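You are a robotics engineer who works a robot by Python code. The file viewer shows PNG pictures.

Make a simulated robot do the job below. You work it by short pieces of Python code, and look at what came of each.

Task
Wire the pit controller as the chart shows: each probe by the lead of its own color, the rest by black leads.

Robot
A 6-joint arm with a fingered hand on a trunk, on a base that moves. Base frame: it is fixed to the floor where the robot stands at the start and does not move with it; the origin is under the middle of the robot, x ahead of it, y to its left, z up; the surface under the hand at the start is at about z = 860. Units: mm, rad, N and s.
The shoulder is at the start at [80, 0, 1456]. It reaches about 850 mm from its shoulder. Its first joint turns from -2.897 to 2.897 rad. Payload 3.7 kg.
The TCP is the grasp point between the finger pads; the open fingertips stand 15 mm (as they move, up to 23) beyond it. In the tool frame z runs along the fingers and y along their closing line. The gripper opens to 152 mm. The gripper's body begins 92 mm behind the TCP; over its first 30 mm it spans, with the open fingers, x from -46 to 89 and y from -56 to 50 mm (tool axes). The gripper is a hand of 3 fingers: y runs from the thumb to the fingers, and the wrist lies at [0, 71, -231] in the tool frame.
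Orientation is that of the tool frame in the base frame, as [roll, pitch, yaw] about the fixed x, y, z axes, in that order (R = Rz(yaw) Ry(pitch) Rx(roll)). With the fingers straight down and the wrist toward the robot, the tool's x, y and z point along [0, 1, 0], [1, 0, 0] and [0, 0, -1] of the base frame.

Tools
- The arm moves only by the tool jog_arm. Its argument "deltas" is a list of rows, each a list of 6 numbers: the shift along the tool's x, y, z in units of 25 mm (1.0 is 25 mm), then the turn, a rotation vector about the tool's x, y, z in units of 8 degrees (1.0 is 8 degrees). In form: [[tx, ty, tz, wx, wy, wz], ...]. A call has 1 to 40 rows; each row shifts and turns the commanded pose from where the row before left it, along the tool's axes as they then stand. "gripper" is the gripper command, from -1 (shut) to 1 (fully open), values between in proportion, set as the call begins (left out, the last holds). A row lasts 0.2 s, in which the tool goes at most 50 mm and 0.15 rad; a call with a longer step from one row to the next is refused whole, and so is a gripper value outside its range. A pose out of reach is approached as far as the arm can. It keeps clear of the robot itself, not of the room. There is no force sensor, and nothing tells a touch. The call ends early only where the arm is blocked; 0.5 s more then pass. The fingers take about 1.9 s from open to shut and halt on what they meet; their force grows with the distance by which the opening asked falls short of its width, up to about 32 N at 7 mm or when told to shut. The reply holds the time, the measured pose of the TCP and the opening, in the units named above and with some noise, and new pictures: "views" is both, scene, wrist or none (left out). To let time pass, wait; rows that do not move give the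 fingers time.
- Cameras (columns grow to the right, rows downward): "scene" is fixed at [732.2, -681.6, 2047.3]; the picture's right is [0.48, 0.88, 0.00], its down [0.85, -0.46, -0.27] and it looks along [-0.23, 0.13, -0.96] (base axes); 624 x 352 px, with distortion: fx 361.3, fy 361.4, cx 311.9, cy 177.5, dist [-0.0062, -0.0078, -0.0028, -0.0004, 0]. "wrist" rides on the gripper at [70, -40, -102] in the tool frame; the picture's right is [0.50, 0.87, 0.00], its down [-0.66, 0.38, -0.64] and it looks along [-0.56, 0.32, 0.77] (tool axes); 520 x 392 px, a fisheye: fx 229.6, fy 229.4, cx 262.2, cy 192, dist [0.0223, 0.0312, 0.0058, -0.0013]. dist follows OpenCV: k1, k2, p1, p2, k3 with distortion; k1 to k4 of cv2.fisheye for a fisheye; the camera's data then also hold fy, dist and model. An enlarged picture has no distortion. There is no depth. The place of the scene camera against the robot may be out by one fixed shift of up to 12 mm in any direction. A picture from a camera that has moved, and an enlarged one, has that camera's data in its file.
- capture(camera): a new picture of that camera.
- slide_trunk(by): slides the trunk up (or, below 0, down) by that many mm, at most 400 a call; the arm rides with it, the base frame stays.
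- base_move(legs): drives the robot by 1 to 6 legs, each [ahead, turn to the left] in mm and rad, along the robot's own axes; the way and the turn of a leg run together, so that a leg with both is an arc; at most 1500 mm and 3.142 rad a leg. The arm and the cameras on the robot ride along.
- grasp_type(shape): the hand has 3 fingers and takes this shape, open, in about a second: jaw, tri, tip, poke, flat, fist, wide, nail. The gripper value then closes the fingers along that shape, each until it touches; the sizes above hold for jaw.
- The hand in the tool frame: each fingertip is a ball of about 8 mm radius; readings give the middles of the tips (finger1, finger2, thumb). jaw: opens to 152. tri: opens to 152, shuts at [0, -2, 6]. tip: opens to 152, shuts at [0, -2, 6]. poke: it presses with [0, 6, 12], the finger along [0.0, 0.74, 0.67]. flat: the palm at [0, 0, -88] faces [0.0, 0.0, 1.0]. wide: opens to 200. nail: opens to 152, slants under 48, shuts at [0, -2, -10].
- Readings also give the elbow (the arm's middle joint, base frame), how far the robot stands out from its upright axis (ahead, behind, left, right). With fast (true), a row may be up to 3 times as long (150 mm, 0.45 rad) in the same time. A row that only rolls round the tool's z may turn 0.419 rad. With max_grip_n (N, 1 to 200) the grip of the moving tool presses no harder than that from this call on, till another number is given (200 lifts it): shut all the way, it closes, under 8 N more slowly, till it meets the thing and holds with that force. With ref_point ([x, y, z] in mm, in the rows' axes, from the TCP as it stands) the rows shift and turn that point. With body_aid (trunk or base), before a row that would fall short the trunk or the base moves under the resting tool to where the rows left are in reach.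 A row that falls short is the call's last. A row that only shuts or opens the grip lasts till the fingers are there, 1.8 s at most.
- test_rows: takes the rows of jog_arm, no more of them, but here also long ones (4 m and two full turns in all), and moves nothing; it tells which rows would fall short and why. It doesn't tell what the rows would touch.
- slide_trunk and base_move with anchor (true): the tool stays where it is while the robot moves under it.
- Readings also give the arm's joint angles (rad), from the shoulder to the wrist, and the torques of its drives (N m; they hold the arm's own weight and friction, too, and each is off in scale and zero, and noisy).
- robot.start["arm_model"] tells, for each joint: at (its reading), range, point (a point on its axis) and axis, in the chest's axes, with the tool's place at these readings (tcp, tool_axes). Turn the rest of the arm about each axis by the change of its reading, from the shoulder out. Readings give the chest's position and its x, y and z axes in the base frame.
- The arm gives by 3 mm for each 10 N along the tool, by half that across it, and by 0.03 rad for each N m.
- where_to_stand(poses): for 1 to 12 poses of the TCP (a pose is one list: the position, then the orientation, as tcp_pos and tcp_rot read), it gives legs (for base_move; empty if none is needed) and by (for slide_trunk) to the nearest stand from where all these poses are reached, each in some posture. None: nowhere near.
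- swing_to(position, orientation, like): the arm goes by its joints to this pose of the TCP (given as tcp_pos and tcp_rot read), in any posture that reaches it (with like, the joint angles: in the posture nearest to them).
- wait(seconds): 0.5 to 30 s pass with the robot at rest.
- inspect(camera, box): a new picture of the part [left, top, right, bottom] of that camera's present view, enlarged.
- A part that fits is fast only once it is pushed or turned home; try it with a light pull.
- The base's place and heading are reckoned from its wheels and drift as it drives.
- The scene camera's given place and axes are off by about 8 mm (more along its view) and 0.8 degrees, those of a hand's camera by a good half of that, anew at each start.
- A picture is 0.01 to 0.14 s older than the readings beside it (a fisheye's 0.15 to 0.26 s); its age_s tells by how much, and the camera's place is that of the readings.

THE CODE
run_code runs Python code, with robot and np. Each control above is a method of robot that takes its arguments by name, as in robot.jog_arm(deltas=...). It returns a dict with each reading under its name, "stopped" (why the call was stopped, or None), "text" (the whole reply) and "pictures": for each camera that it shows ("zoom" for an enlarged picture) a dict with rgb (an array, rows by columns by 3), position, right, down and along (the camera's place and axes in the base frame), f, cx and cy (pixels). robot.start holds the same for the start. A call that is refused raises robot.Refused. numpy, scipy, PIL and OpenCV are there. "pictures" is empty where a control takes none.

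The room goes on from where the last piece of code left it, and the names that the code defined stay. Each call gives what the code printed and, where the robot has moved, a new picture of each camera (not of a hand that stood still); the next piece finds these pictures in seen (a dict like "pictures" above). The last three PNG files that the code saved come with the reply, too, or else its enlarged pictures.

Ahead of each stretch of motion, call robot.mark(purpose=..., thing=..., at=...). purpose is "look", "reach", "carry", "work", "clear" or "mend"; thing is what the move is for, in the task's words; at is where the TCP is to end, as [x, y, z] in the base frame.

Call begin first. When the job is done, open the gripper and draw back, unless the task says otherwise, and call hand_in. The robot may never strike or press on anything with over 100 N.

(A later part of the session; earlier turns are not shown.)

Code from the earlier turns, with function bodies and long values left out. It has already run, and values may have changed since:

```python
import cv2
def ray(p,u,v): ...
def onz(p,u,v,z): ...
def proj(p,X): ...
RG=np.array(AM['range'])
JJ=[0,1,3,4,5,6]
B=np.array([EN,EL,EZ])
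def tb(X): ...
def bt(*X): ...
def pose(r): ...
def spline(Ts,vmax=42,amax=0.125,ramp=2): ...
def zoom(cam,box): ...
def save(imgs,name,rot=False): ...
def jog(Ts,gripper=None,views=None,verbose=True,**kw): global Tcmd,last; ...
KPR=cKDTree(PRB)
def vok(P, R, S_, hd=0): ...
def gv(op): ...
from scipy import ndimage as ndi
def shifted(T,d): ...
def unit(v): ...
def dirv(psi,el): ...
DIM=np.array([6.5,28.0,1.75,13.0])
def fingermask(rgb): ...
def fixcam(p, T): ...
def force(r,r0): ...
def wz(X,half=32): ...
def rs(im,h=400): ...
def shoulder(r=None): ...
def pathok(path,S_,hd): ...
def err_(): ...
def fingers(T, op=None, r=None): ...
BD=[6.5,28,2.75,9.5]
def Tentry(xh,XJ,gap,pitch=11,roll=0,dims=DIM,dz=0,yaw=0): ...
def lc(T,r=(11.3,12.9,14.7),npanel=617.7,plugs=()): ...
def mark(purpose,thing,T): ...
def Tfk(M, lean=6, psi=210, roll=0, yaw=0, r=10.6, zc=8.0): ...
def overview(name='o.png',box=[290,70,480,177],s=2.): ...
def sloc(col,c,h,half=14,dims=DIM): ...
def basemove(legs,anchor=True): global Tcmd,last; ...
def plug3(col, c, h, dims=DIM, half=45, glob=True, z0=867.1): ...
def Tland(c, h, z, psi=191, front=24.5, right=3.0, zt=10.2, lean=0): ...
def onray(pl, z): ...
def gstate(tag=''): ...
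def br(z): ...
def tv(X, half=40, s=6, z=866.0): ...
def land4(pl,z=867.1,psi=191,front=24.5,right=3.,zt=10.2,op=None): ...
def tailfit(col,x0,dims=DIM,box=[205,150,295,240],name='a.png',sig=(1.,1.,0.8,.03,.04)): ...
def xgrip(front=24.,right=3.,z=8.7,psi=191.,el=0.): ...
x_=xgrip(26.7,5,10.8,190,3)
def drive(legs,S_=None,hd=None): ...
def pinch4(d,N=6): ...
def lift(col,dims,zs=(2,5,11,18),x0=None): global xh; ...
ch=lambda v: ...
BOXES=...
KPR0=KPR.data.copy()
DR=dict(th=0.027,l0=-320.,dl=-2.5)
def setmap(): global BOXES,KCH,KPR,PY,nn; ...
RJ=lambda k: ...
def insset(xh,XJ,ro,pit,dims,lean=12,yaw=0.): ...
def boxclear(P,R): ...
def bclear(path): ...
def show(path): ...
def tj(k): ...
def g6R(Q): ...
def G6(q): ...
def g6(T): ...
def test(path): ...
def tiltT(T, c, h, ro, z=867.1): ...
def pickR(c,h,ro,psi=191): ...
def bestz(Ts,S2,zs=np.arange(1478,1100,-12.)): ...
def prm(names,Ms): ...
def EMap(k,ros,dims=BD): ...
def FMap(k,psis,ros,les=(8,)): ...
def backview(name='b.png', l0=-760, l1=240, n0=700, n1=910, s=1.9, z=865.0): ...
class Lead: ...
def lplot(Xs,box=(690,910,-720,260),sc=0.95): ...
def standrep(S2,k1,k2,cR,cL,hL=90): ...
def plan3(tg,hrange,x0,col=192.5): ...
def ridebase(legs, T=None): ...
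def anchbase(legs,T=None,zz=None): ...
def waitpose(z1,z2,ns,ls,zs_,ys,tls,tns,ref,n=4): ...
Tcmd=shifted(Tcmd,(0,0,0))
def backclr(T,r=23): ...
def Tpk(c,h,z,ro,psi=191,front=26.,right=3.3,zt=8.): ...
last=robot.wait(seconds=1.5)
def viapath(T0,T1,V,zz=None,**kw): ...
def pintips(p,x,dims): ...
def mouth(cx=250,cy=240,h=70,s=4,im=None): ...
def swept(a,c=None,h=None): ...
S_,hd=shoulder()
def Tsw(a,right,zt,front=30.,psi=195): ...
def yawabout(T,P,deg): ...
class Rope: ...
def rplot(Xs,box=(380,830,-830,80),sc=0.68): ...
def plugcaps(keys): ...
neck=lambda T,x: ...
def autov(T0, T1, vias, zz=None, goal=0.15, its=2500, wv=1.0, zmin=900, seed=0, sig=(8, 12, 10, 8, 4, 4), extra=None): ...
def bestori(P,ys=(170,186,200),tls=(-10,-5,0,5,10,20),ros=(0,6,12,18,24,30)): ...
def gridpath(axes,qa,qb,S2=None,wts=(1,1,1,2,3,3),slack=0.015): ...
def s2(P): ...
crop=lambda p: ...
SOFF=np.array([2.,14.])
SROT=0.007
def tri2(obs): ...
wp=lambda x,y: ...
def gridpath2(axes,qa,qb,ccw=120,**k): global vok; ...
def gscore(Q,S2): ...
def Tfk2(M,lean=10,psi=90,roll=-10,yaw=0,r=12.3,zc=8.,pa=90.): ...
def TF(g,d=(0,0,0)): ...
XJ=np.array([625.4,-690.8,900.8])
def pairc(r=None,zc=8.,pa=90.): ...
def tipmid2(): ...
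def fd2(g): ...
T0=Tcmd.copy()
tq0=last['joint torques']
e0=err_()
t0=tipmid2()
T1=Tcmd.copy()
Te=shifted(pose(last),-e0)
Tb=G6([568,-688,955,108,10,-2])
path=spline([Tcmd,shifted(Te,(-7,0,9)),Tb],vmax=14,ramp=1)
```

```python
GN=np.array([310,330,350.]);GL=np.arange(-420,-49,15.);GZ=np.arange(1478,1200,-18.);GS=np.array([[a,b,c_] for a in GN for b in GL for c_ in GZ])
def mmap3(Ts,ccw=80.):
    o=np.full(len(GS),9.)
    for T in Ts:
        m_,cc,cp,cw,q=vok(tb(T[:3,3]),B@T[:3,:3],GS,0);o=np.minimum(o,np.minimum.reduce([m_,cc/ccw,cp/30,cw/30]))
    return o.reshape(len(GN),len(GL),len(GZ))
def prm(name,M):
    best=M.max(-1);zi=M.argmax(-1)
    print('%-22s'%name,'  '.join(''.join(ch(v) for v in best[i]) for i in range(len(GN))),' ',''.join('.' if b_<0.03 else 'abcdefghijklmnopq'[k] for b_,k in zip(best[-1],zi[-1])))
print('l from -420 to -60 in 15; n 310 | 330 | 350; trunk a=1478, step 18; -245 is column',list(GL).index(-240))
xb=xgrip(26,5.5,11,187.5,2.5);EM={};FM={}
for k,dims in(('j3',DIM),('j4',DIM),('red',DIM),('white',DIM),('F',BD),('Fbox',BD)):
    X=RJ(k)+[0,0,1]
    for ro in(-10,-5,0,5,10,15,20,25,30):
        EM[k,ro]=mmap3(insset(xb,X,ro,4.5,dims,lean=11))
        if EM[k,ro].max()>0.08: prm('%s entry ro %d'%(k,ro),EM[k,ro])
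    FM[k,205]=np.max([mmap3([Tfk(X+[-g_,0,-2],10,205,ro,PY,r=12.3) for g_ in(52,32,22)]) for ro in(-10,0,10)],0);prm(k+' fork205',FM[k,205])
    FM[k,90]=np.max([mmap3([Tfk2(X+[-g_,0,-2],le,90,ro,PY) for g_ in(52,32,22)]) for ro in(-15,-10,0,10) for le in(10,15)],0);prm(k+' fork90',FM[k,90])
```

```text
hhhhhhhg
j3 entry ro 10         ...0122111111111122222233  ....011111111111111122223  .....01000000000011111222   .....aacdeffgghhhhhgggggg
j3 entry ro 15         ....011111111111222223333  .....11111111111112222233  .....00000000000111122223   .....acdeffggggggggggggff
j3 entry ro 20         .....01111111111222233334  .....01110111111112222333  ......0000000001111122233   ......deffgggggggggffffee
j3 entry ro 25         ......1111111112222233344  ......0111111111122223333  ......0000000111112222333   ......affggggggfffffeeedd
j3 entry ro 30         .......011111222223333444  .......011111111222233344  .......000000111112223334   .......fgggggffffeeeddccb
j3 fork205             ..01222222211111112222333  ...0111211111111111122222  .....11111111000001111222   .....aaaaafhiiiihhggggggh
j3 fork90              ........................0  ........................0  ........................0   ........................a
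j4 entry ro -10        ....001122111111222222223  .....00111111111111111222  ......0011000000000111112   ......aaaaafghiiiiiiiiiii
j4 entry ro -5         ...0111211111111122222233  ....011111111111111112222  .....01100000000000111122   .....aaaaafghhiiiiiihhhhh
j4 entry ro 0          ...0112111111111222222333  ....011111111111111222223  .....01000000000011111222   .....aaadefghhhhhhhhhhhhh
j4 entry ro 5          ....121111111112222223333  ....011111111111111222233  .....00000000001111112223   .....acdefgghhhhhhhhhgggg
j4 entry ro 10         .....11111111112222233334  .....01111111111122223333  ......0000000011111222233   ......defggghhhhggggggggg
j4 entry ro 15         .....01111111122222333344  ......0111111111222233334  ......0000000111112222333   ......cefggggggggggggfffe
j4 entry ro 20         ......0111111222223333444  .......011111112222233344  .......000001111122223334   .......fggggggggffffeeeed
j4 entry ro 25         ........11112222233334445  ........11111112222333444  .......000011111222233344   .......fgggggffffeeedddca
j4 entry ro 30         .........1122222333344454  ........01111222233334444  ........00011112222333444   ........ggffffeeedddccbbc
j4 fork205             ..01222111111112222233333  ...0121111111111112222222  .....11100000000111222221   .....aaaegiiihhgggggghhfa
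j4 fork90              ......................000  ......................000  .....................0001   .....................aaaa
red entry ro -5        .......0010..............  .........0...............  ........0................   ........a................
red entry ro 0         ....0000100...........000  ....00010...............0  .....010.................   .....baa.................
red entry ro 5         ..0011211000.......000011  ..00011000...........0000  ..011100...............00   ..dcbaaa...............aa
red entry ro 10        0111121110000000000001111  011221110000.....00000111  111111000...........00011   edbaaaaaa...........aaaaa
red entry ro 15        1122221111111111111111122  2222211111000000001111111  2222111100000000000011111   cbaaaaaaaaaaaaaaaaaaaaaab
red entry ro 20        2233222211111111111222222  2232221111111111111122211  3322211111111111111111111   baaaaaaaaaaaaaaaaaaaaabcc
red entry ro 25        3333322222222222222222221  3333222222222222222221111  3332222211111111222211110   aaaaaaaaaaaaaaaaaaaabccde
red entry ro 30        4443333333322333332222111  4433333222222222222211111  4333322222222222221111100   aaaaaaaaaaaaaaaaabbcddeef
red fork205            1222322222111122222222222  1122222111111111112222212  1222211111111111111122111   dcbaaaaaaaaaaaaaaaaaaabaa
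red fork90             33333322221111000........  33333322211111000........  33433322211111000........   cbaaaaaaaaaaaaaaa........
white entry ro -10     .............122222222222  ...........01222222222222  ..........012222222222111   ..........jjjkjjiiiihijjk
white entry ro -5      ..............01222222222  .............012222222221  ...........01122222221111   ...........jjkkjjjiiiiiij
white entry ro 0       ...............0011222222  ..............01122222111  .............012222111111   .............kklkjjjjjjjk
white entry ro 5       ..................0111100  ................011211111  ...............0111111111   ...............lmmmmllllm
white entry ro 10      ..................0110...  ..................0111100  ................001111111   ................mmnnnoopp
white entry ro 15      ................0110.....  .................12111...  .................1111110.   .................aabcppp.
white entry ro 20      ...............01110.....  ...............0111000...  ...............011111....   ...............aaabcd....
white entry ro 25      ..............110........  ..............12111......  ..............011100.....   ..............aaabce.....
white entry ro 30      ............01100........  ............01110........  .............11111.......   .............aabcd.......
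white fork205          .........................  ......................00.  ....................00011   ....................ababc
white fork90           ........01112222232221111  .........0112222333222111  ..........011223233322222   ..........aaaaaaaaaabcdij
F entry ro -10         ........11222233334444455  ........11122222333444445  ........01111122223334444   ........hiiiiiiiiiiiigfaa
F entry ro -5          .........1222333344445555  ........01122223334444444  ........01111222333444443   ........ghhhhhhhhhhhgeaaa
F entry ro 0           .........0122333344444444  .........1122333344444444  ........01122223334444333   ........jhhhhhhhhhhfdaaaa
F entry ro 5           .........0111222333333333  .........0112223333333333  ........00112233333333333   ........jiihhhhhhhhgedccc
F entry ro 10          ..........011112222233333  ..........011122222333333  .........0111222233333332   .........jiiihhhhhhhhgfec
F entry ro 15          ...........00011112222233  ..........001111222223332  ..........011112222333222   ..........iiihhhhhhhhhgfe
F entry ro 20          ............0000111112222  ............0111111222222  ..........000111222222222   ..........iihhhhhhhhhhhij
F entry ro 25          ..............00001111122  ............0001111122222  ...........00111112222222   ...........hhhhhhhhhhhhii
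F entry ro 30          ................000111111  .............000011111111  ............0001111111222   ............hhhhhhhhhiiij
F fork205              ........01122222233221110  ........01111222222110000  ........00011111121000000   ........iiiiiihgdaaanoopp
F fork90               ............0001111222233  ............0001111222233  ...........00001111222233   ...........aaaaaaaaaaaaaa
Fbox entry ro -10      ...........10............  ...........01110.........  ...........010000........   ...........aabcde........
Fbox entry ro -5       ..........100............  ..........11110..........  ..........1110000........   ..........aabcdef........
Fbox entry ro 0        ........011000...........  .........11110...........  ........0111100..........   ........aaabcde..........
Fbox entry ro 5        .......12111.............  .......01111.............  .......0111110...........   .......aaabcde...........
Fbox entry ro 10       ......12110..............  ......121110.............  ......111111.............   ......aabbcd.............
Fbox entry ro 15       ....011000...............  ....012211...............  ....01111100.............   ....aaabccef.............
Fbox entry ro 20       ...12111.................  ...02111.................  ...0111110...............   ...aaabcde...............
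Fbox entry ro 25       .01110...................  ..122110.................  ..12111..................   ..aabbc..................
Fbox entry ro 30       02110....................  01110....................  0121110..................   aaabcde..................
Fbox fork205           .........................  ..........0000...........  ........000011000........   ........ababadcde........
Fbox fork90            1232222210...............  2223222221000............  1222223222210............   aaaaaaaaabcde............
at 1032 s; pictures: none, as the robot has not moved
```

```python
def lim(Ts,S2,zs=np.arange(1478,1180,-8.)):
    SS=np.array([[S2[0],S2[1],z_] for z_ in zs]);o=np.full((len(zs),10),9.)
    for T in Ts:
        m_,cc,cp,cw,q=vok(tb(T[:3,3]),B@T[:3,:3],SS,0);mj=np.minimum(q-RG[:,0],RG[:,1]-q)[:,JJ];mj[m_<-5]=-9
        o=np.minimum(o,np.c_[mj,cc/80,cp/30,(cw+3)/30,m_+1e-6])
    i=o.min(1).argmax();return '%.2f%s@%d'%(o[i].min(),['q1','q2','q4','q5','q6','q7','ch','pr','wl','ex'][o[i].argmin()],zs[i])
print(RG.round(2).tolist())
NB={'j3':('j2',),'j4':('j3','j5'),'red':('yellow',),'white':('orange',),'F':('D',),'Fbox':()}
for k,dims,ros in(('j3',DIM,(0,10)),('j4',DIM,(0,5,10)),('red',DIM,(10,14,18)),('white',DIM,(-10,-5,0)),('F',BD,(0,5,10)),('Fbox',BD,(0,5,10))):
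    X=RJ(k)+[0,0,1]
    for ro in ros:
        Ts=insset(xb,X,ro,4.5,dims,lean=11);pls=[RJ(n_)[1] for n_ in NB[k]]
        print(k,ro,' '.join('%-13s'%lim(Ts,S2) for S2 in((349,-245),(315,-245),(349,-170),(340,-100),(349,-275))),'clear',lc(Ts[1],r=(10,10,15.8),npanel=X[0],plugs=pls).round(0).tolist(),lc(Ts[2],r=(10,10,15.8),npanel=X[0],plugs=pls).round(0).tolist())
    for psi,le,ro in((205,10,5),(90,12,-10)):
        Ts=[(Tfk(X+[-g_,0,-3],le,psi,ro,PY,r=12.3) if psi>100 else Tfk2(X+[-g_,0,-3],le,psi,ro,PY)) for g_ in(48,34,22)]
        print('  fork',psi,' '.join('%-13s'%lim(Ts,S2) for S2 in((349,-245),(315,-245),(349,-170),(340,-100),(349,-275))))
```

```text
[[-2.86, 2.86], [-0.42, 2.16], [0.0, 0.0], [0.03, 2.57], [-2.86, 2.86], [-2.01, 0.96], [-3.0, 3.0]]
j3 0 0.07q2@1390   0.16q2@1414   0.09q4@1342   0.18q2@1350   0.09q2@1430   clear [0.0, 33.0, 10.0] [5.0, 30.0, 10.0]
j3 10 0.07q2@1374   0.15q2@1398   0.12q2@1358   0.23q2@1366   0.06q6@1390   clear [2.0, 32.0, 12.0] [6.0, 31.0, 12.0]
  fork 205 0.06q4@1350   0.17q4@1358   0.07q4@1350   0.19q4@1358   0.08q2@1358  
  fork 90 -0.22q6@1478  -0.22q6@1478  -0.16q6@1478  -0.08q6@1478  -0.24q6@1478 
j4 0 0.08q2@1358   0.16q2@1382   0.11q2@1350   0.23q4@1350   0.07q2@1382   clear [0.0, 33.0, 10.0, 10.0] [5.0, 30.0, 10.0, 9.0]
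j4 5 0.08q2@1358   0.16q2@1382   0.13q2@1358   0.27q4@1358   0.07q2@1374   clear [2.0, 33.0, 11.0, 8.0] [6.0, 30.0, 12.0, 7.0]
j4 10 0.09q2@1358   0.17q2@1382   0.16q4@1358   0.30q2@1366   0.07q6@1366   clear [2.0, 32.0, 12.0, 5.0] [6.0, 31.0, 12.0, 4.0]
  fork 205 0.06q4@1350   0.16q2@1358   0.12q2@1358   0.26q2@1366   0.06q4@1350  
  fork 90 -0.20q6@1478  -0.20q6@1478  -0.12q6@1478  -0.03q6@1478  -0.22q6@1478 
red 10 -0.00q6@1478  0.06q6@1478   0.00q6@1478   0.08q6@1478   0.02q6@1478   clear [2.0, 32.0, 7.0] [6.0, 31.0, 6.0]
red 14 0.04q6@1478   0.09q6@1478   0.05q6@1478   0.14q6@1478   0.05q6@1478   clear [3.0, 32.0, 5.0] [6.0, 31.0, 4.0]
red 18 0.09q6@1478   0.13q6@1478   0.11q6@1478   0.19q6@1478   0.10q6@1478   clear [4.0, 31.0, 3.0] [7.0, 30.0, 2.0]
  fork 205 0.08q6@1478   0.15q6@1478   0.10q6@1478   0.21q6@1478   0.09q6@1478  
  fork 90 -0.00q6@1478  0.02q6@1478   -0.12q6@1478  -0.19q6@1478  0.06q6@1478  
white -10 0.20ch@1310   0.03ch@1278   0.26q7@1334   0.22q7@1334   0.01ch@1326   clear [-2.0, 31.0, 9.0] [3.0, 28.0, 10.0]
white -5 0.08ch@1310   -0.08ch@1286  0.24q7@1326   0.21q7@1326   -0.10ch@1326  clear [-1.0, 32.0, 12.0] [4.0, 29.0, 12.0]
white 0 -0.04ch@1318  -0.20ch@1214  0.22q7@1302   0.19q7@1302   -0.21ch@1326  clear [0.0, 33.0, 13.0] [5.0, 30.0, 13.0]
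  fork 205 -0.21ch@1246  -0.36ch@1278  -0.04q7@1230  0.06q7@1470   -0.33ch@1198 
  fork 90 -0.23ch@1478  -0.11ch@1478  0.25ch@1478   0.14ch@1406   -0.35ch@1478 
F 0 0.22q4@1350   0.26q4@1334   0.37q2@1358   0.45q7@1478   0.18q4@1350   clear [-2.0, 33.0, 10.0] [2.0, 30.0, 10.0]
F 5 0.23ch@1350   0.18q6@1318   0.38ch@1350   0.37q7@1398   0.14ch@1334   clear [-1.0, 34.0, 12.0] [2.0, 31.0, 12.0]
F 10 0.19q6@1334   0.13q6@1318   0.31ch@1350   0.33q7@1358   0.13ch@1326   clear [-0.0, 33.0, 12.0] [3.0, 32.0, 12.0]
  fork 205 0.15ch@1326   0.16ch@1294   0.11q7@1254   0.07q7@1206   0.07ch@1318  
  fork 90 -0.03q6@1478  -0.03q6@1478  0.08q6@1478   0.20q6@1478   -0.07q6@1478 
Fbox 0 0.11q7@1446   0.14ch@1438   -0.16ch@1334  -9.00q1@1478  0.14q7@1478   clear [-2.0, 33.0] [2.0, 30.0]
Fbox 5 0.11q7@1430   0.10ex@1414   -0.46ch@1262  -9.00q1@1478  0.14q7@1454   clear [-1.0, 34.0] [2.0, 31.0]
Fbox 10 0.11ex@1406   0.01ch@1382   -9.00q1@1478  -9.00q1@1478  0.14q7@1438   clear [-0.0, 33.0] [3.0, 32.0]
  fork 205 0.08q7@1430   -0.01ex@1414  -0.52ch@1254  -9.00q1@1478  0.08q7@1470  
  fork 90 0.04ex@1366   -0.14ch@1318  -9.00q1@1478  -9.00q1@1478  0.15ex@1414
at 1032 s; pictures: none, as the robot has not moved
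```

```python
legs=plan3(np.array([342.,-112]),(-2,2),[-150,-40,40,75,150,-35],col=180)
legs2=plan3(np.array([342.,-112]),(-2,2),[-130,-45,-130,45,220,0],col=180)
legs3=plan3(np.array([342.,-112]),(-2,2),[-200,0,110,50,110,-50],col=180)
for q in([640,-300,1010,190,0,0],[650,-220,1010,200,0,0],[620,-150,1010,215,0,0]):
    print(q,gscore([q],S_).round(2))
    for L_ in(legs,legs2,legs3): anchbase(L_,G6(q))
axes=[np.arange(560,681,20),np.arange(-400,-701,-25),np.arange(955,1110,25),[108,128,148,168],np.arange(-20,17,6),np.arange(-14,11,6)]
Qp,sp=gridpath2(axes,[560,-700,955,108,10,-2],[640,-400,1005,168,-2,-2])
for q_,v in zip(Qp[::2],sp[::2]): print(q_.astype(int).tolist(),round(v,2))
```

```text
[-163.5  -53.3 -132.4   48.4  243.2    7.4] [ 262.  -114.9    2.   342.  -112.   178.3] col max 180.0
[-163.5  -53.3 -132.4   48.4  243.2    7.4] [ 262.  -114.9    2.   342.  -112.   178.3] col max 180.0
[-254.3    5.6  137.9   50.3  153.3  -53.5] [ 262.1 -114.9    2.   342.  -112.   178.3] col max 180.0
[640, -300, 1010, 190, 0, 0] [0.1]
anchored: margin 0.11 chart 55 probes 187
anchored: margin 0.11 chart 55 probes 187
anchored: margin 0.12 chart 65 probes 187
[650, -220, 1010, 200, 0, 0] [0.1]
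anchored: margin 0.06 chart 72 probes 147
anchored: margin 0.06 chart 72 probes 147
anchored: margin 0.08 chart 79 probes 147
[620, -150, 1010, 215, 0, 0] [0.1]
anchored: margin 0.06 chart 78 probes 87
anchored: margin 0.06 chart 78 probes 87
anchored: margin 0.08 chart 86 probes 87
ends 0.32 0.1 bottleneck 0.10
[560, -700, 955, 108, 10, -2] 0.32
[560, -700, 955, 108, -2, -2] 0.28
[580, -700, 955, 128, -2, -2] 0.43
[600, -700, 980, 128, -2, -2] 0.45
[620, -700, 1005, 128, -2, -2] 0.4
[640, -700, 1030, 128, -2, -2] 0.35
[640, -700, 1055, 148, -2, -2] 0.43
[640, -650, 1055, 148, -2, -2] 0.3
[640, -625, 1055, 168, -2, -2] 0.15
[660, -600, 1055, 168, -2, -2] 0.17
[660, -550, 1055, 168, -2, -2] 0.08
[660, -500, 1055, 168, -2, -2] 0.12
[660, -475, 1030, 168, -2, -2] 0.18
[660, -450, 1005, 168, -2, -2] 0.2
[640, -425, 1005, 168, -2, -2] 0.15
at 1032 s; pictures: none, as the robot has not moved
```

```python
def anchpose(legs,Q,zz=None):
    Q=np.array(Q,float);R=B@g6R(Q);s=(boxclear(Q[:,:3],R)+6)/60;o=np.r_[[[0,0,hd,S_[0],S_[1],0]],drive(legs)]
    for r_ in o[::3]:
        m_,cc,cp,cw,q=vok(Q[:,:3],R,np.r_[r_[3:5],S_[2] if zz is None else zz],r_[2]);s=np.minimum.reduce([s,m_,cc/110,cp/40,cw/40])
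    return s
Q=np.array([[a,b,c_,y,t,0] for a in(580,610,640,670,700) for b in(-400,-340,-280,-220,-160,-100) for c_ in(975,1000,1025) for y in(170,190,210,230) for t in(-10,-5,0,5)],float)
for L_ in(legs,legs3):
    s=anchpose(L_,Q);o=np.argsort(-s)[:4];print([(Q[i].astype(int).tolist(),round(s[i],2)) for i in o])
    k=Q[:,1]>=-220;o=np.argsort(-s[k])[:3];print('   ',[(Q[k][i].astype(int).tolist(),round(s[k][i],2)) for i in o])
axes=[np.arange(560,681,20),np.arange(-400,-701,-25),np.arange(955,1110,25),[108,128,148,168,188],np.arange(-26,17,6),np.arange(-14,11,6)]
Qp,sp=gridpath2(axes,[560,-700,955,108,10,-2],[600,-400,980,188,-2,4])
for q_,v in zip(Qp[::2],sp[::2]): print(q_.astype(int).tolist(),round(v,2))
```

```text
[([700, -160, 1000, 230, 5, 0], np.float64(0.4)), ([670, -160, 975, 230, 0, 0], np.float64(0.37)), ([670, -280, 1000, 210, 5, 0], np.float64(0.37)), ([670, -220, 975, 210, 5, 0], np.float64(0.35))]
    [([700, -160, 1000, 230, 5, 0], np.float64(0.4)), ([670, -160, 975, 230, 0, 0], np.float64(0.37)), ([670, -220, 975, 210, 5, 0], np.float64(0.35))]
[([640, -400, 1000, 190, 5, 0], np.float64(0.39)), ([670, -280, 1000, 210, 5, 0], np.float64(0.37)), ([640, -400, 975, 190, 5, 0], np.float64(0.37)), ([670, -340, 975, 210, 5, 0], np.float64(0.35))]
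    [([670, -160, 1000, 230, 5, 0], np.float64(0.33)), ([700, -220, 1000, 230, 5, 0], np.float64(0.32)), ([700, -160, 1025, 230, 5, 0], np.float64(0.32))]
ends 0.32 0.35 bottleneck 0.27
[560, -700, 955, 108, 10, -2] 0.32
[580, -700, 955, 108, 4, -2] 0.36
[580, -700, 955, 128, -2, -2] 0.43
[580, -700, 980, 148, -2, -2] 0.27
[580, -700, 980, 148, -14, -2] 0.44
[600, -700, 980, 148, -14, -8] 0.43
[600, -700, 1005, 148, -14, -14] 0.49
[620, -700, 1030, 148, -14, -14] 0.49
[640, -700, 1055, 148, -14, -14] 0.44
[660, -700, 1080, 148, -14, -14] 0.41
[680, -700, 1080, 168, -14, -14] 0.58
[680, -650, 1080, 168, -14, -14] 0.45
[680, -625, 1080, 188, -14, -14] 0.46
[680, -575, 1080, 188, -14, -14] 0.38
[680, -525, 1080, 188, -14, -14] 0.33
[680, -500, 1055, 188, -14, -14] 0.33
[680, -475, 1030, 188, -14, -14] 0.33
[680, -450, 1005, 188, -14, -14] 0.33
[680, -450, 980, 188, -8, -14] 0.34
[680, -425, 980, 188, -2, -14] 0.39
[640, -425, 980, 188, -2, -14] 0.42
[640, -400, 980, 188, -2, -8] 0.38
[620, -400, 980, 188, -2, -2] 0.37
[600, -400, 980, 188, -2, 4] 0.35
at 1032 s; pictures: none, as the robot has not moved
```

```python
Tw=G6([700,-160,1000,230,5,0])
V=autov(Tcmd,Tw,[[600,-692,1015,135,-8,-8],[668,-655,1082,168,-13,-13],[682,-540,1080,188,-13,-13],[690,-380,1025,205,-4,-6]],wv=0.3,goal=0.28,its=2000)
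pathA=viapath(Tcmd,Tw,V,vmax=40,amax=0.14,ramp=2);m_,cc,cp,cw,q,j=pathok(pathA,S_,hd);print(m_.round(2).tolist(),cc.round(0).tolist(),q[:,1].round(2).tolist(),j);test(pathA)
print(anchbase(legs,Tw).min(0))
```

```text
[[600.0, -670.0, 1013.0, 128.0, -3.0, -8.0], [664.0, -591.0, 1072.0, 162.0, -12.0, -13.0], [682.0, -539.0, 1068.0, 175.0, -12.0, -13.0], [690.0, -380.0, 1025.0, 200.0, -4.0, -6.0]]
222332222222222222222222222222222222222222333333333333333344 min 0.28
box [34, 37, 43, 36, 28, 20, 9, 12, 12, 11, 18, 30, 58, 76, 70, 65, 59, 54, 50, 49, 48] margin 0.28 chart 32 probes 36 wall 115
[0.34, 0.32, 0.3, 0.29, 0.29, 0.28, 0.28, 0.29, 0.3, 0.3, 0.29, 0.28, 0.28, 0.29, 0.3, 0.32, 0.34, 0.36, 0.39, 0.4, 0.41] [32.0, 33.0, 36.0, 39.0, 43.0, 48.0, 54.0, 57.0, 54.0, 49.0, 42.0, 40.0, 43.0, 47.0, 53.0, 60.0, 66.0, 71.0, 76.0, 78.0, 80.0] [0.59, 0.58, 0.57, 0.56, 0.55, 0.55, 0.54, 0.53, 0.5, 0.45, 0.39, 0.32, 0.25, 0.19, 0.14, 0.11, 0.08, 0.06, 0.05, 0.05, 0.06] 0.1158026789445783
every row is in reach | fingertips at the last pose, as now bent (base frame): [[558.0, -422.0, 991.0], [591.0, -404.0, 994.0], [589.0, -442.0, 995.0]]
anchored: margin 0.40 chart 79 probes 88
[ 0.4 78.9 87.7]
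at 1032 s; pictures: scene, wrist
```

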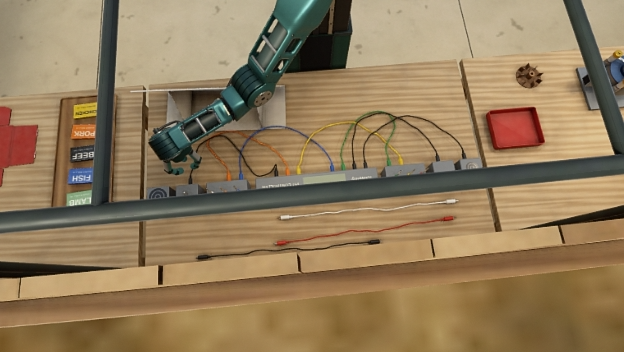

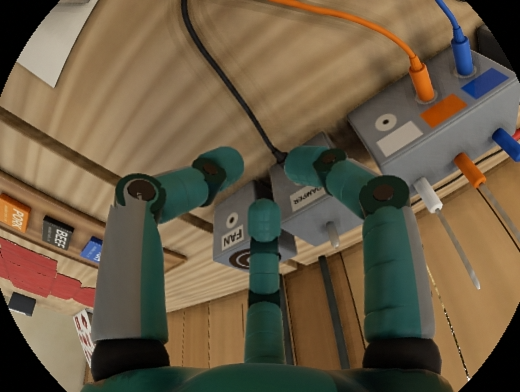

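```python
pw_=fixcam(seen['wrist'],pose(last));o=tb(pw_['position'])
for nm,uv in(('tip',(477.5,288)),('handle top',(434,205)),('base',(421,182))):
    d_=unit(tb(np.ravel(ray(pw_,*uv))));print(nm,[(o+d_*(n_-o[0])/d_[0]).round(0).tolist() for n_ in(650,660,670)])
z=zoom('scene',[195,165,255,200]);save([cv2.resize(z['rgb'],None,fx=1.5,fy=1.5),br(zoom('wrist',[400,160,520,300]))],'a.png');zz_=z
print(KPR.data[KPR.data[:,2]>1025].round(0).tolist())
```

```text
tip [[650.0, -608.0, 1030.0], [660.0, -607.0, 1030.0], [670.0, -606.0, 1029.0]]
handle top [[650.0, -608.0, 969.0], [660.0, -606.0, 965.0], [670.0, -605.0, 961.0]]
base [[650.0, -607.0, 948.0], [660.0, -605.0, 943.0], [670.0, -604.0, 937.0]]
[[671.0, 39.0, 1030.0], [670.0, 2.0, 1030.0], [669.0, -35.0, 1030.0], [655.0, -529.0, 1030.0], [654.0, -567.0, 1030.0], [653.0, -604.0, 1030.0]]
at 1032 s; pictures: a.png
```

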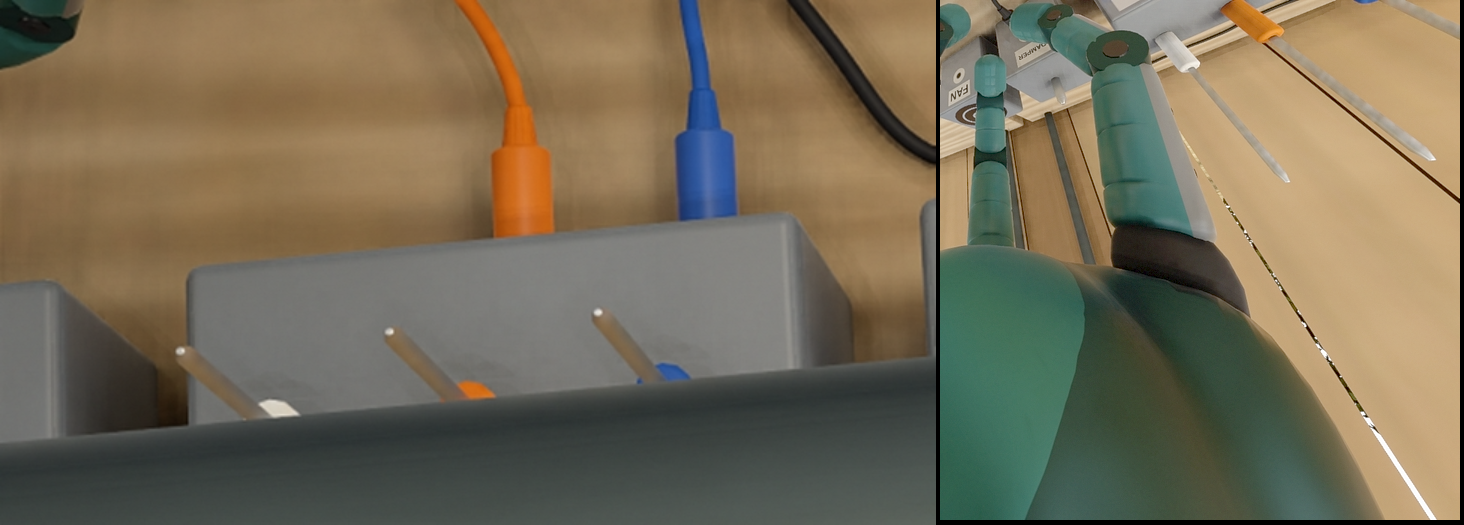

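```python
K_=KPR0.copy();K_[K_[:,1]<-400,0]+=11;KPR0=K_;setmap()
V=autov(Tcmd,Tw,V,wv=0.3,goal=0.28,its=800);pathA=viapath(Tcmd,Tw,V,vmax=40,amax=0.14,ramp=2)
mark('reach','white lead, left plug',Tland((745,161),90,867.1,191,25.4,3.3,8))
jog(pathA,gripper=gv(29))
wA=robot.capture(camera='wrist')['pictures']['wrist'];TA=pose(last)
pA=plug3('black',(854,-112),88,BD,glob=True)
basemove(legs);S_,hd=shoulder();print(err_())
wB=robot.capture(camera='wrist')['pictures']['wrist'];TB=pose(last)
pB=plug3('black',pA['c'],88,BD,glob=True);save([pA['im'],pB['im']],'a.png')
```

```text
[[601.0, -671.0, 1022.0, 131.0, -2.0, -7.0], [664.0, -589.0, 1075.0, 162.0, -12.0, -13.0], [683.0, -539.0, 1068.0, 173.0, -10.0, -14.0], [690.0, -379.0, 1027.0, 199.0, -4.0, -6.0]]
222233222222222222222222222222222222222222222333333333333344 min 0.28
box [35, 39, 51, 51, 45, 31, 13, 9, 16, 9, 11, 27, 56, 77, 71, 66, 61, 55, 51, 49, 48] margin 0.28 chart 32 probes 45 wall 118
stopped None | tcp(t) [ 699.7 -159.1 1000.1] err(t) [-0.3  0.9  0.1] roterr deg [-0.4  0.3 -0.1] open 28.9 t 1036.8
black (842.1,-118.1,881.1) h 90.2 | in tool: front 55.5 right 132.2 z 130.0 psi 139.8 (27, 0.09)
stopped None shoulder (array([ 338.3, -117.1, 1478.3]), np.float64(1.5680004013919895)) tool moved [-3.2 -5.4 -1. ] rot [ 0.1 -0.2 -0.1] 1056.5
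[-3.5 -4.5 -0.9]
black (840.1,-127.1,880.1) h 89.7 | in tool: front 52.6 right 132.7 z 130.6 psi 140.1 (35, 0.18)
at 1057 s; pictures: scene, wrist, a.png
```

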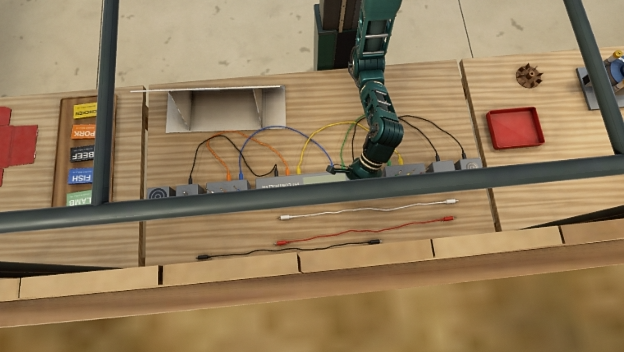

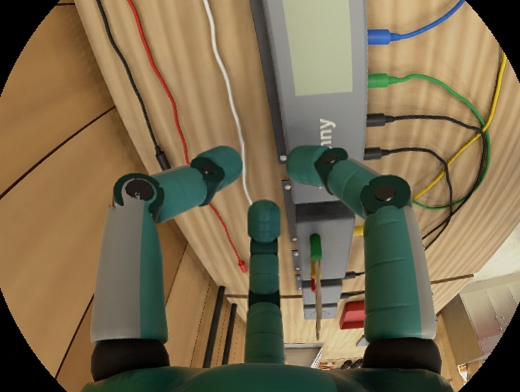

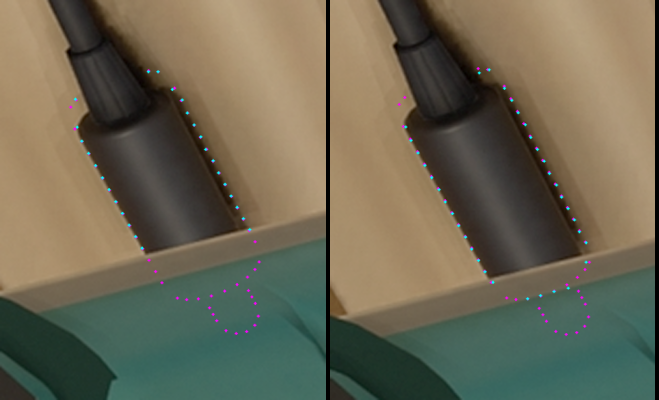

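```python
def warp(p,T,c,half=130,s=2.5,z=861.):
    pc=fixcam(p,T);g=np.arange(half,-half,-1./s);N_,L_=np.meshgrid(g,g,indexing='ij');P=np.c_[c[0]+N_.ravel(),c[1]+L_.ravel(),np.full(N_.size,z)]
    uv=proj(pc,bt(P)).reshape(len(g),len(g),2).astype(np.float32);return cv2.remap(p['rgb'],uv[...,0],uv[...,1],cv2.INTER_CUBIC)
def drift(wA,TA,wB,TB,c,half=130,s=2.5,keep=None):
    a,b=warp(wA,TA,c,half,s,863.),warp(wB,TB,c,half,s,863.);M=~ndi.binary_dilation(fingermask(a)|fingermask(b),iterations=14)
    g=np.arange(half,-half,-1./s);N_,L_=np.meshgrid(c[0]+g,c[1]+g,indexing='ij')
    if keep: M&=keep(N_,L_)
    ga,gb=[cv2.GaussianBlur(cv2.cvtColor(x,cv2.COLOR_RGB2GRAY).astype(np.float32),(0,0),1.5) for x in(a,b)];best=None
    for dy in(-10,0,10):
      for dx in(-20,0,20):
        try: cc,W=cv2.findTransformECC(ga,gb,np.array([[1,0,dx],[0,1,dy]],np.float32),cv2.MOTION_EUCLIDEAN,(3,200,1e-6),M.astype(np.uint8),5)
        except cv2.error: continue
        if best is None or cc>best[0]: best=(cc,W)
    cc,W=best;m0=np.array([half*s,half*s,1.]);d=W@m0-m0[:2];print('ecc %.3f: shift n %.1f l %.1f at'%(cc,-d[1]/s,-d[0]/s),c,'turn %.2f deg'%-np.degrees(np.arctan2(W[1,0],W[0,0])))
    return a,b,M
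a_,b_,M=drift(wA,TA,wB,TB,(700,-200),half=220,s=2,keep=lambda N_,L_:((N_>712)&(N_<885))|((N_<520)))
drift(wA,TA,wB,TB,(700,-200),half=220,s=2,keep=lambda N_,L_:((N_>712)&(N_<885)))
drift(wA,TA,wB,TB,(700,-200),half=260,s=2,keep=lambda N_,L_:((N_<520)))
save([a_,b_],'a.png')
```

```text
ecc 0.992: shift n -3.1 l -5.5 at (700, -200) turn -0.08 deg
ecc 0.998: shift n -3.2 l -4.2 at (700, -200) turn -0.47 deg
ecc 0.983: shift n -0.7 l -5.8 at (700, -200) turn 0.07 deg
at 1057 s; pictures: a.png
```

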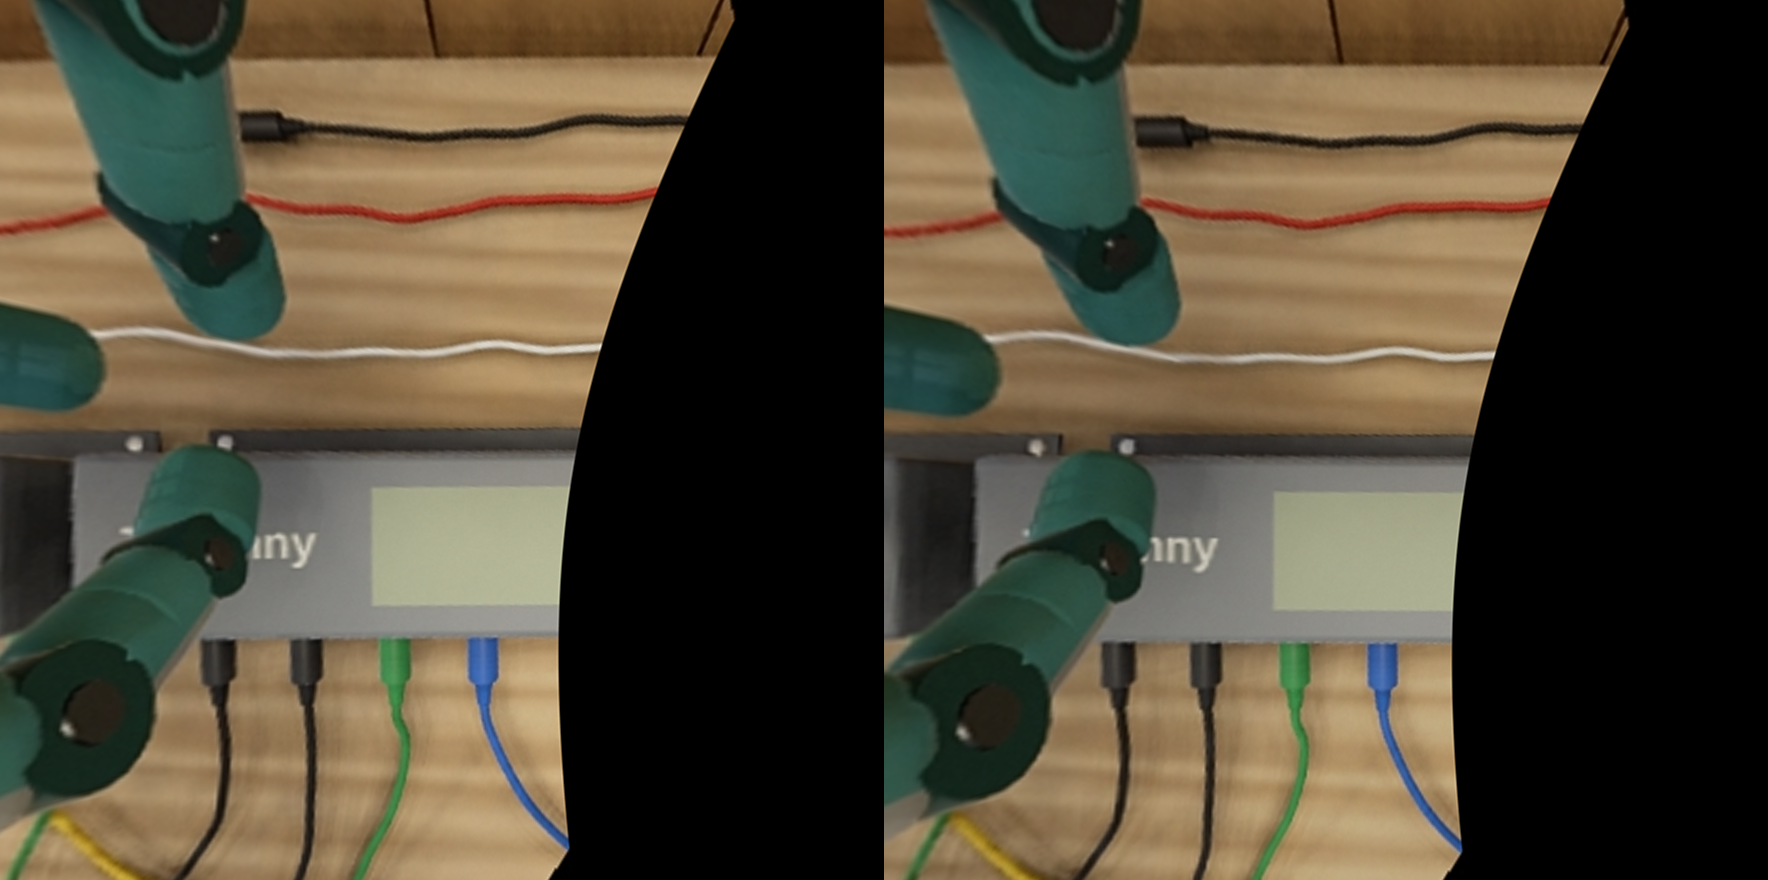

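```python
def applydrift(dn,dl,dth,n0,l0):
    global SOFF,SROT
    th=DR['th'];t2=th+dth;DR.update(l0=(th*DR['l0']+dth*l0-dn)/t2,dl=DR['dl']+dl+dth*(n0-625),th=t2);SOFF=SOFF+[dn-dth*l0,dl+dth*(n0-500)];SROT=SROT-dth;setmap()
print(DR,RJ('j4'));applydrift(-2.3,-8.3,0.009,750,-130);print(DR,RJ('j4'),PY,SOFF,SROT)
Tcmd=shifted(pose(last),(0.8,-0.8,0.3))
cL,hL,im=sloc('white',(744,152),90);cR,hR,im2=sloc('white',(746,-401),-90);print(cL,hL,cR,hR)
def backclr(T,r=23):
    P_,R_=fingers(T,r=(r,r,r));nb=689.5+DR['th']*(P_[:,1]-DR['l0'])-0.027*(P_[:,1]+320)+1.5;dn=P_[:,0]-nb;dz=P_[:,2]-936.2;return (np.where(dz>0,np.hypot(np.maximum(dn,0),dz),dn)-R_).min()
print(BOXES)
for ro in(0,3):
  Ts=[Tpk(cL,hL,867.1,ro,191,25.4,3.3,zt) for zt in(8,27)]
  print(ro,lim(Ts,S_),[(zz,pathok(Ts,np.r_[S_[:2],zz],hd)[0].min().round(2),pathok(Ts,np.r_[S_[:2],zz],hd)[2].min().round(0)) for zz in(1350,1400,1440,1478)],bclear(Ts).round(0),round(backclr(Ts[0])))
save([tv((745,150),70,6),tv((760,-400),70,6)],'a.png')
```

```text
{'th': 0.027, 'l0': -320.0, 'dl': -2.5} [ 625.4 -298.   900.3]
{'th': 0.036, 'l0': -208.61111111111114, 'dl': -9.675} [ 621.6 -305.2  900.3] 0.03735193752903676 [0.9 7.9] -0.001999999999999999
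white scene centre [742.1 152.7] heading 90.5 (41, 0.27) (region [741.6 152. ] 90.7 )
white scene centre [ 744.7 -401.2] heading -89.8 (41, 0.25) (region [ 744. -401.] -90.5 )
[742.1 152.7] 90.36922907119266 [ 744.7 -401.2] -89.87448376453538
[(-479.675, -81.675, 617.754, 685.754), (-649.675, -497.675, 616.206, 684.206), (-744.675, -661.675, 615.544, 683.544), (-844.675, -754.675, 614.07, 682.07), (-54.675, 85.325, 620.41, 688.41), (105.325, 190.325, 621.18, 689.18), (195.325, 280.325, 622.42, 690.42)]
0 0.43q7@1478 [(1350, np.float64(0.26), np.float64(55.0)), (1400, np.float64(0.32), np.float64(64.0)), (1440, np.float64(0.37), np.float64(68.0)), (1478, np.float64(0.43), np.float64(70.0))] [3. 3.] 0
3 0.39q7@1478 [(1350, np.float64(0.25), np.float64(51.0)), (1400, np.float64(0.29), np.float64(61.0)), (1440, np.float64(0.34), np.float64(69.0)), (1478, np.float64(0.39), np.float64(73.0))] [6. 7.] 2
at 1057 s; pictures: a.png
```

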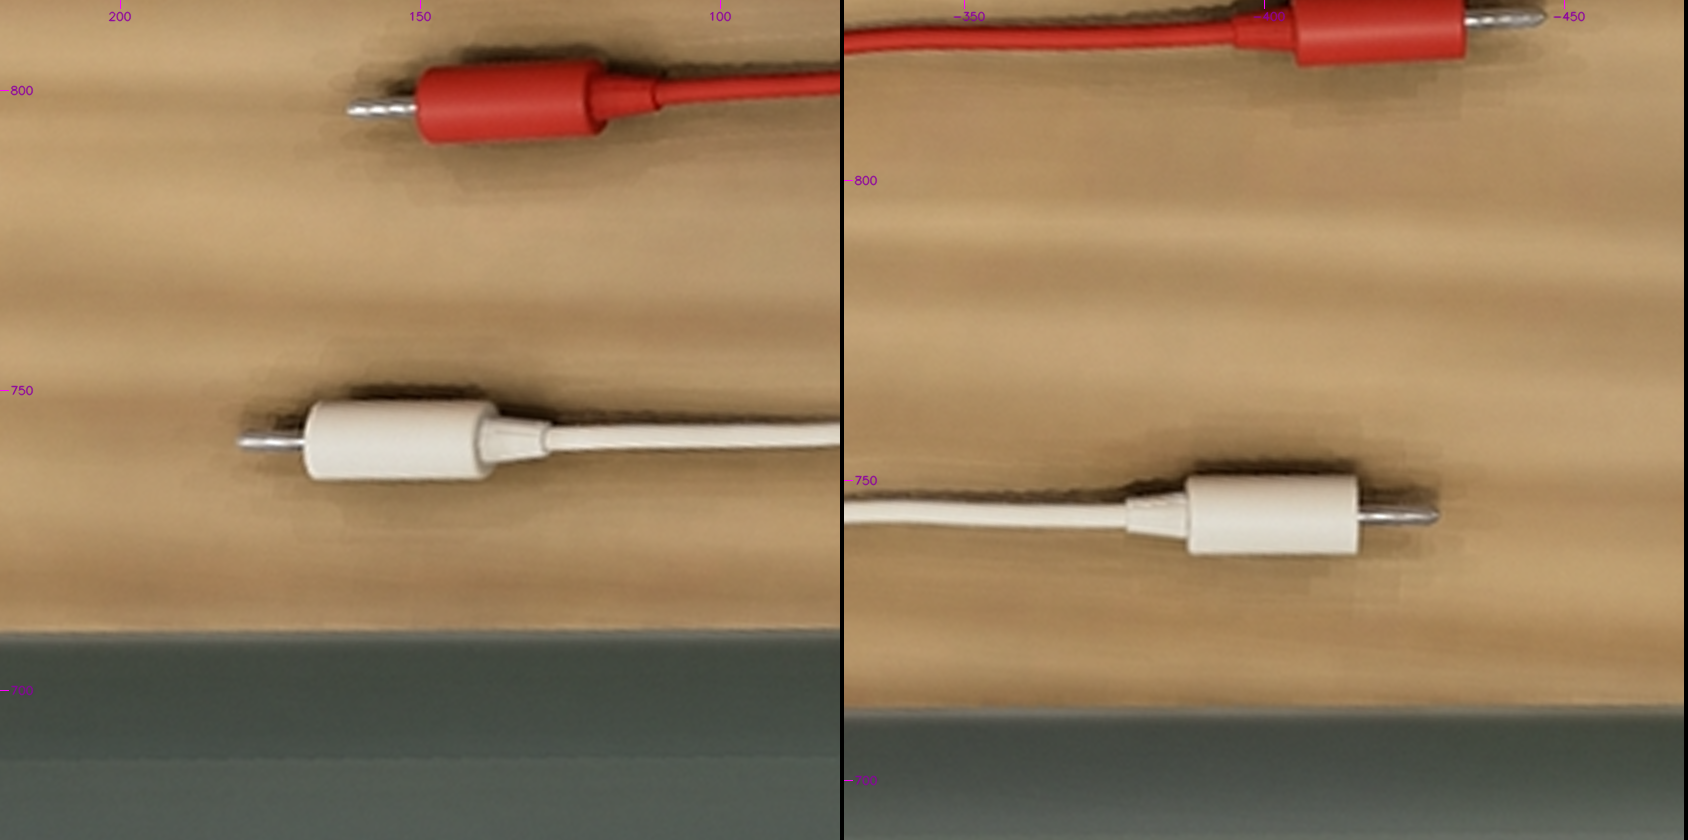

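```python
Th=shifted(Tland(cL,hL,867.1,188,25.4,3.3,28),(6,0,0));print(g6(Th).round(1))
pathA=viapath(Tcmd,Th,[[755,-40,1000,255,2,0],[760,100,945,275,0,0]],vmax=36,ramp=2);test(pathA)
jog(pathA,gripper=gv(24));S_,hd=shoulder()
pl=plug3('white',cL,hL,DIM,glob=True)
save([pl['im'],br(zoom('wrist',[200,130,420,330]))],'a.png')
```

```text
[744.9 141.2 895.1 278.4  -0.   -0. ]
444444444444444433333333333333333333333333333333333334444433 min 0.33
box [46, 37, 37, 45, 32, 29, 33, 38, 42, 32, 17, 11] margin 0.33 chart 192 probes 46 wall 71
every row is in reach | fingertips at the last pose, as now bent (base frame): [[723.0, -179.0, 888.0], [733.0, -141.0, 889.0], [761.0, -169.0, 889.0]]
stopped None | tcp(t) [742.5 143.  895. ] err(t) [-2.4  1.8 -0.1] roterr deg [ 0.2 -0.1  0.1] open 23.7 t 1059.3
white (744.1,156.7,864.1) h 90.2 | in tool: front 27.5 right 1.6 z 31.0 psi 188.3 (40, 0.24)
at 1059 s; pictures: scene, wrist, a.png
```

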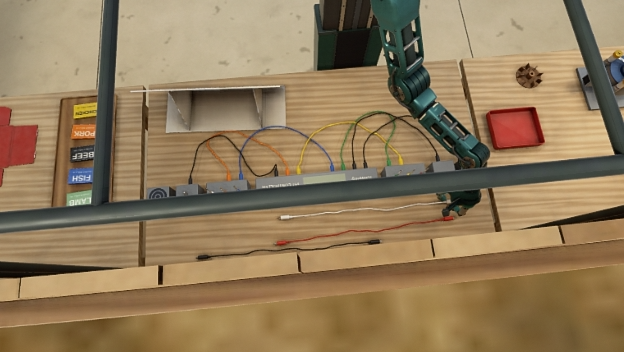

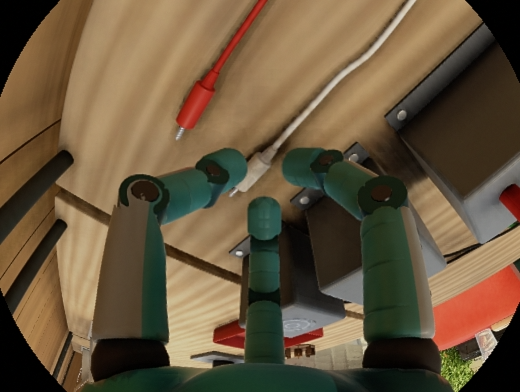

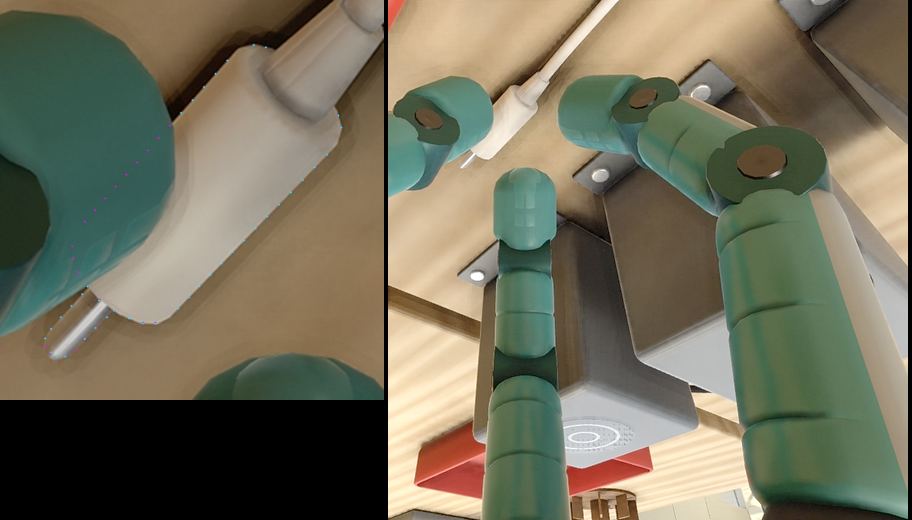

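```python
pz_=fixcam(zoom('wrist',[200,130,420,330]),pose(last))
print('top corner',[tb(onz(pz_,636-388,358,z_)).round(1) for z_ in(933,936)],'foot',[tb(onz(pz_,603-388,196,z_)).round(1) for z_ in(861,864)],'Abox top',tb(onz(pz_,478-388,438,934)).round(1))
c1=onray(pl,865.);print(c1)
for psi in(186,189,191):
    T=Tland(c1,pl['h'],865.,psi,25.4,3.3,8);P_,R_=fingers(T,r=(19.5,19.5,19.5));k=P_[:,2]-R_<936;print(psi,(P_[k,0]-R_[k]).min().round(1))
```

```text
top corner [array([687. , 160.2, 933. ]), array([692.4, 156.2, 936. ])] foot [array([684.7, 161.8, 861. ]), array([687.2, 159.9, 864. ])] Abox top [686.  245.3 934. ]
[744.4 156.1]
186 698.8
189 696.6
191 695.2
at 1059 s; pictures: 2281_zoom.png
```

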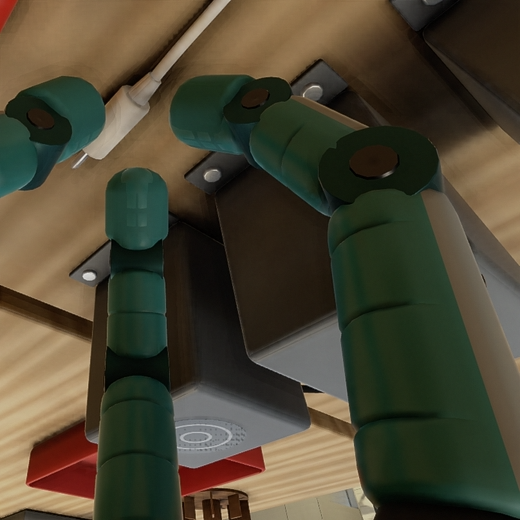

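```python
tq0=last['joint torques'];e0=err_()
land4(pl,z=865.,psi=190,front=25.4,right=3.5,zt=7.0);print(force(last,tq0),err_()-e0);gstate()
xg=tailfit('white',xgrip(25.4,3.5,9,190,0),DIM,name='a.png',sig=(2,2,1.5,.06,.06),box=[205,150,305,250])
```

```text
rows 4 margin 0.49 at 0 chart 286 probes 72 wall 82 jump 0.04 q end [-0.61, 0.4, 0.0, 1.02, -0.41, -0.82, -2.5]
stopped None | tcp(t) [742.3 144.1 875.4] err(t) [-1.   1.2  3.3] roterr deg [ 0.4 -0.1  0.1] open 24.4 t 1060.4
[ 0.3  0.1 -6.5] [ 1.3 -0.6  3.4]
 open 24.4 tips [[16.8, 10.1, 6.1], [-17.4, 9.8, 6.6], [-0.3, -20.8, 6.6]] d23 35.1 z 875.4 err 3.3
front 23.7 right 3.5 z 8.0 psi 190.7 el -0.9 (39, 0.2) tip [-35.4 -10.2   7.8]
at 1060 s; pictures: scene, wrist, a.png
```

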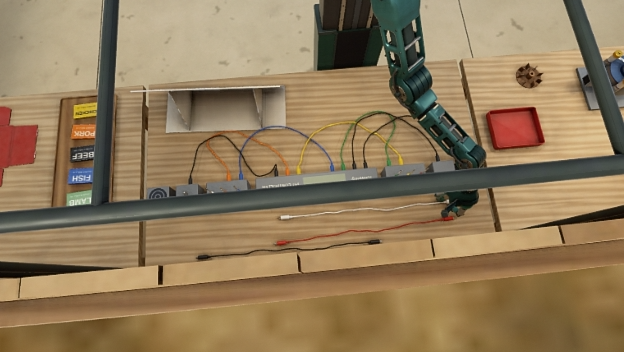

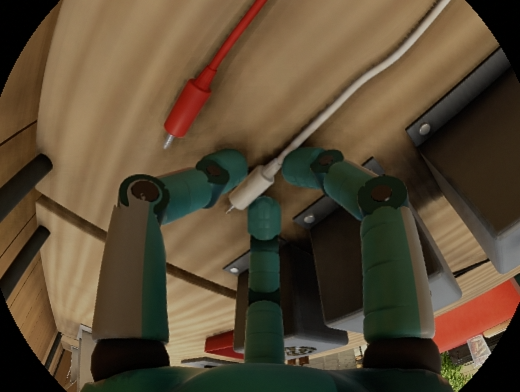

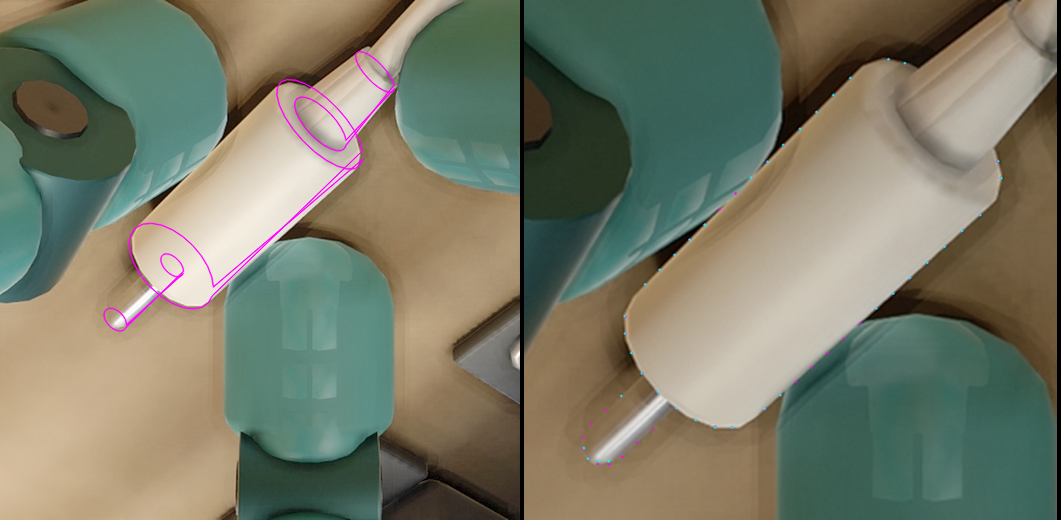

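```python
aw=dirv(np.radians(pl['h']),0)
jog([shifted(Tcmd,-aw*1.0+[0,0,2.6]),shifted(Tcmd,-aw*1.8+[0,0,2.6]),shifted(Tcmd,-aw*1.8+[0,0,0.4])],verbose=False);print(force(last,tq0))
xg=tailfit('white',xgrip(25,3.5,8.5,190.5,0),DIM,name=None,sig=(2,2,1.5,.06,.06),box=[205,150,305,250])
if xg[2]<9.3:
    pinch4([0,0,0.1]);XJ=RJ('j4')+[0,0,1];mark('carry','white lead, left plug',Tentry(x_,XJ,0,4,5,DIM));lift('white',DIM,zs=(2,5,10,15))
```

```text
[-0.1  0.1 -5. ]
front 25.5 right 3.5 z 7.9 psi 190.9 el -1.2 (43, 0.12) tip [-37.1 -10.8   7.7]
shut open 11.9 tips [[7.2, 5.3, 4.4], [-11.1, 6.1, 5.4], [0.1, -15.7, 6.3]] d23 24.5 z 876.3 err 3.7
[ 0.3  0.2 -6.4]
rows 4 margin 0.46 at 3 chart 285 probes 72 wall 82 jump 0.03 q end [-0.6, 0.38, 0.0, 1.11, -0.38, -0.88, -2.54]
up open 11.0 tips [[7.2, 5.3, 4.4], [-8.9, 4.9, 4.8], [0.1, -15.4, 6.7]] d23 22.3 z 888.7 err 1.1
front 24.8 right 6.0 z 10.6 psi 187.5 el 3.8 (17, 0.23) tip [-36.7 -10.9  11.5]
at 1064 s; pictures: scene, wrist, b.png, a.png
```

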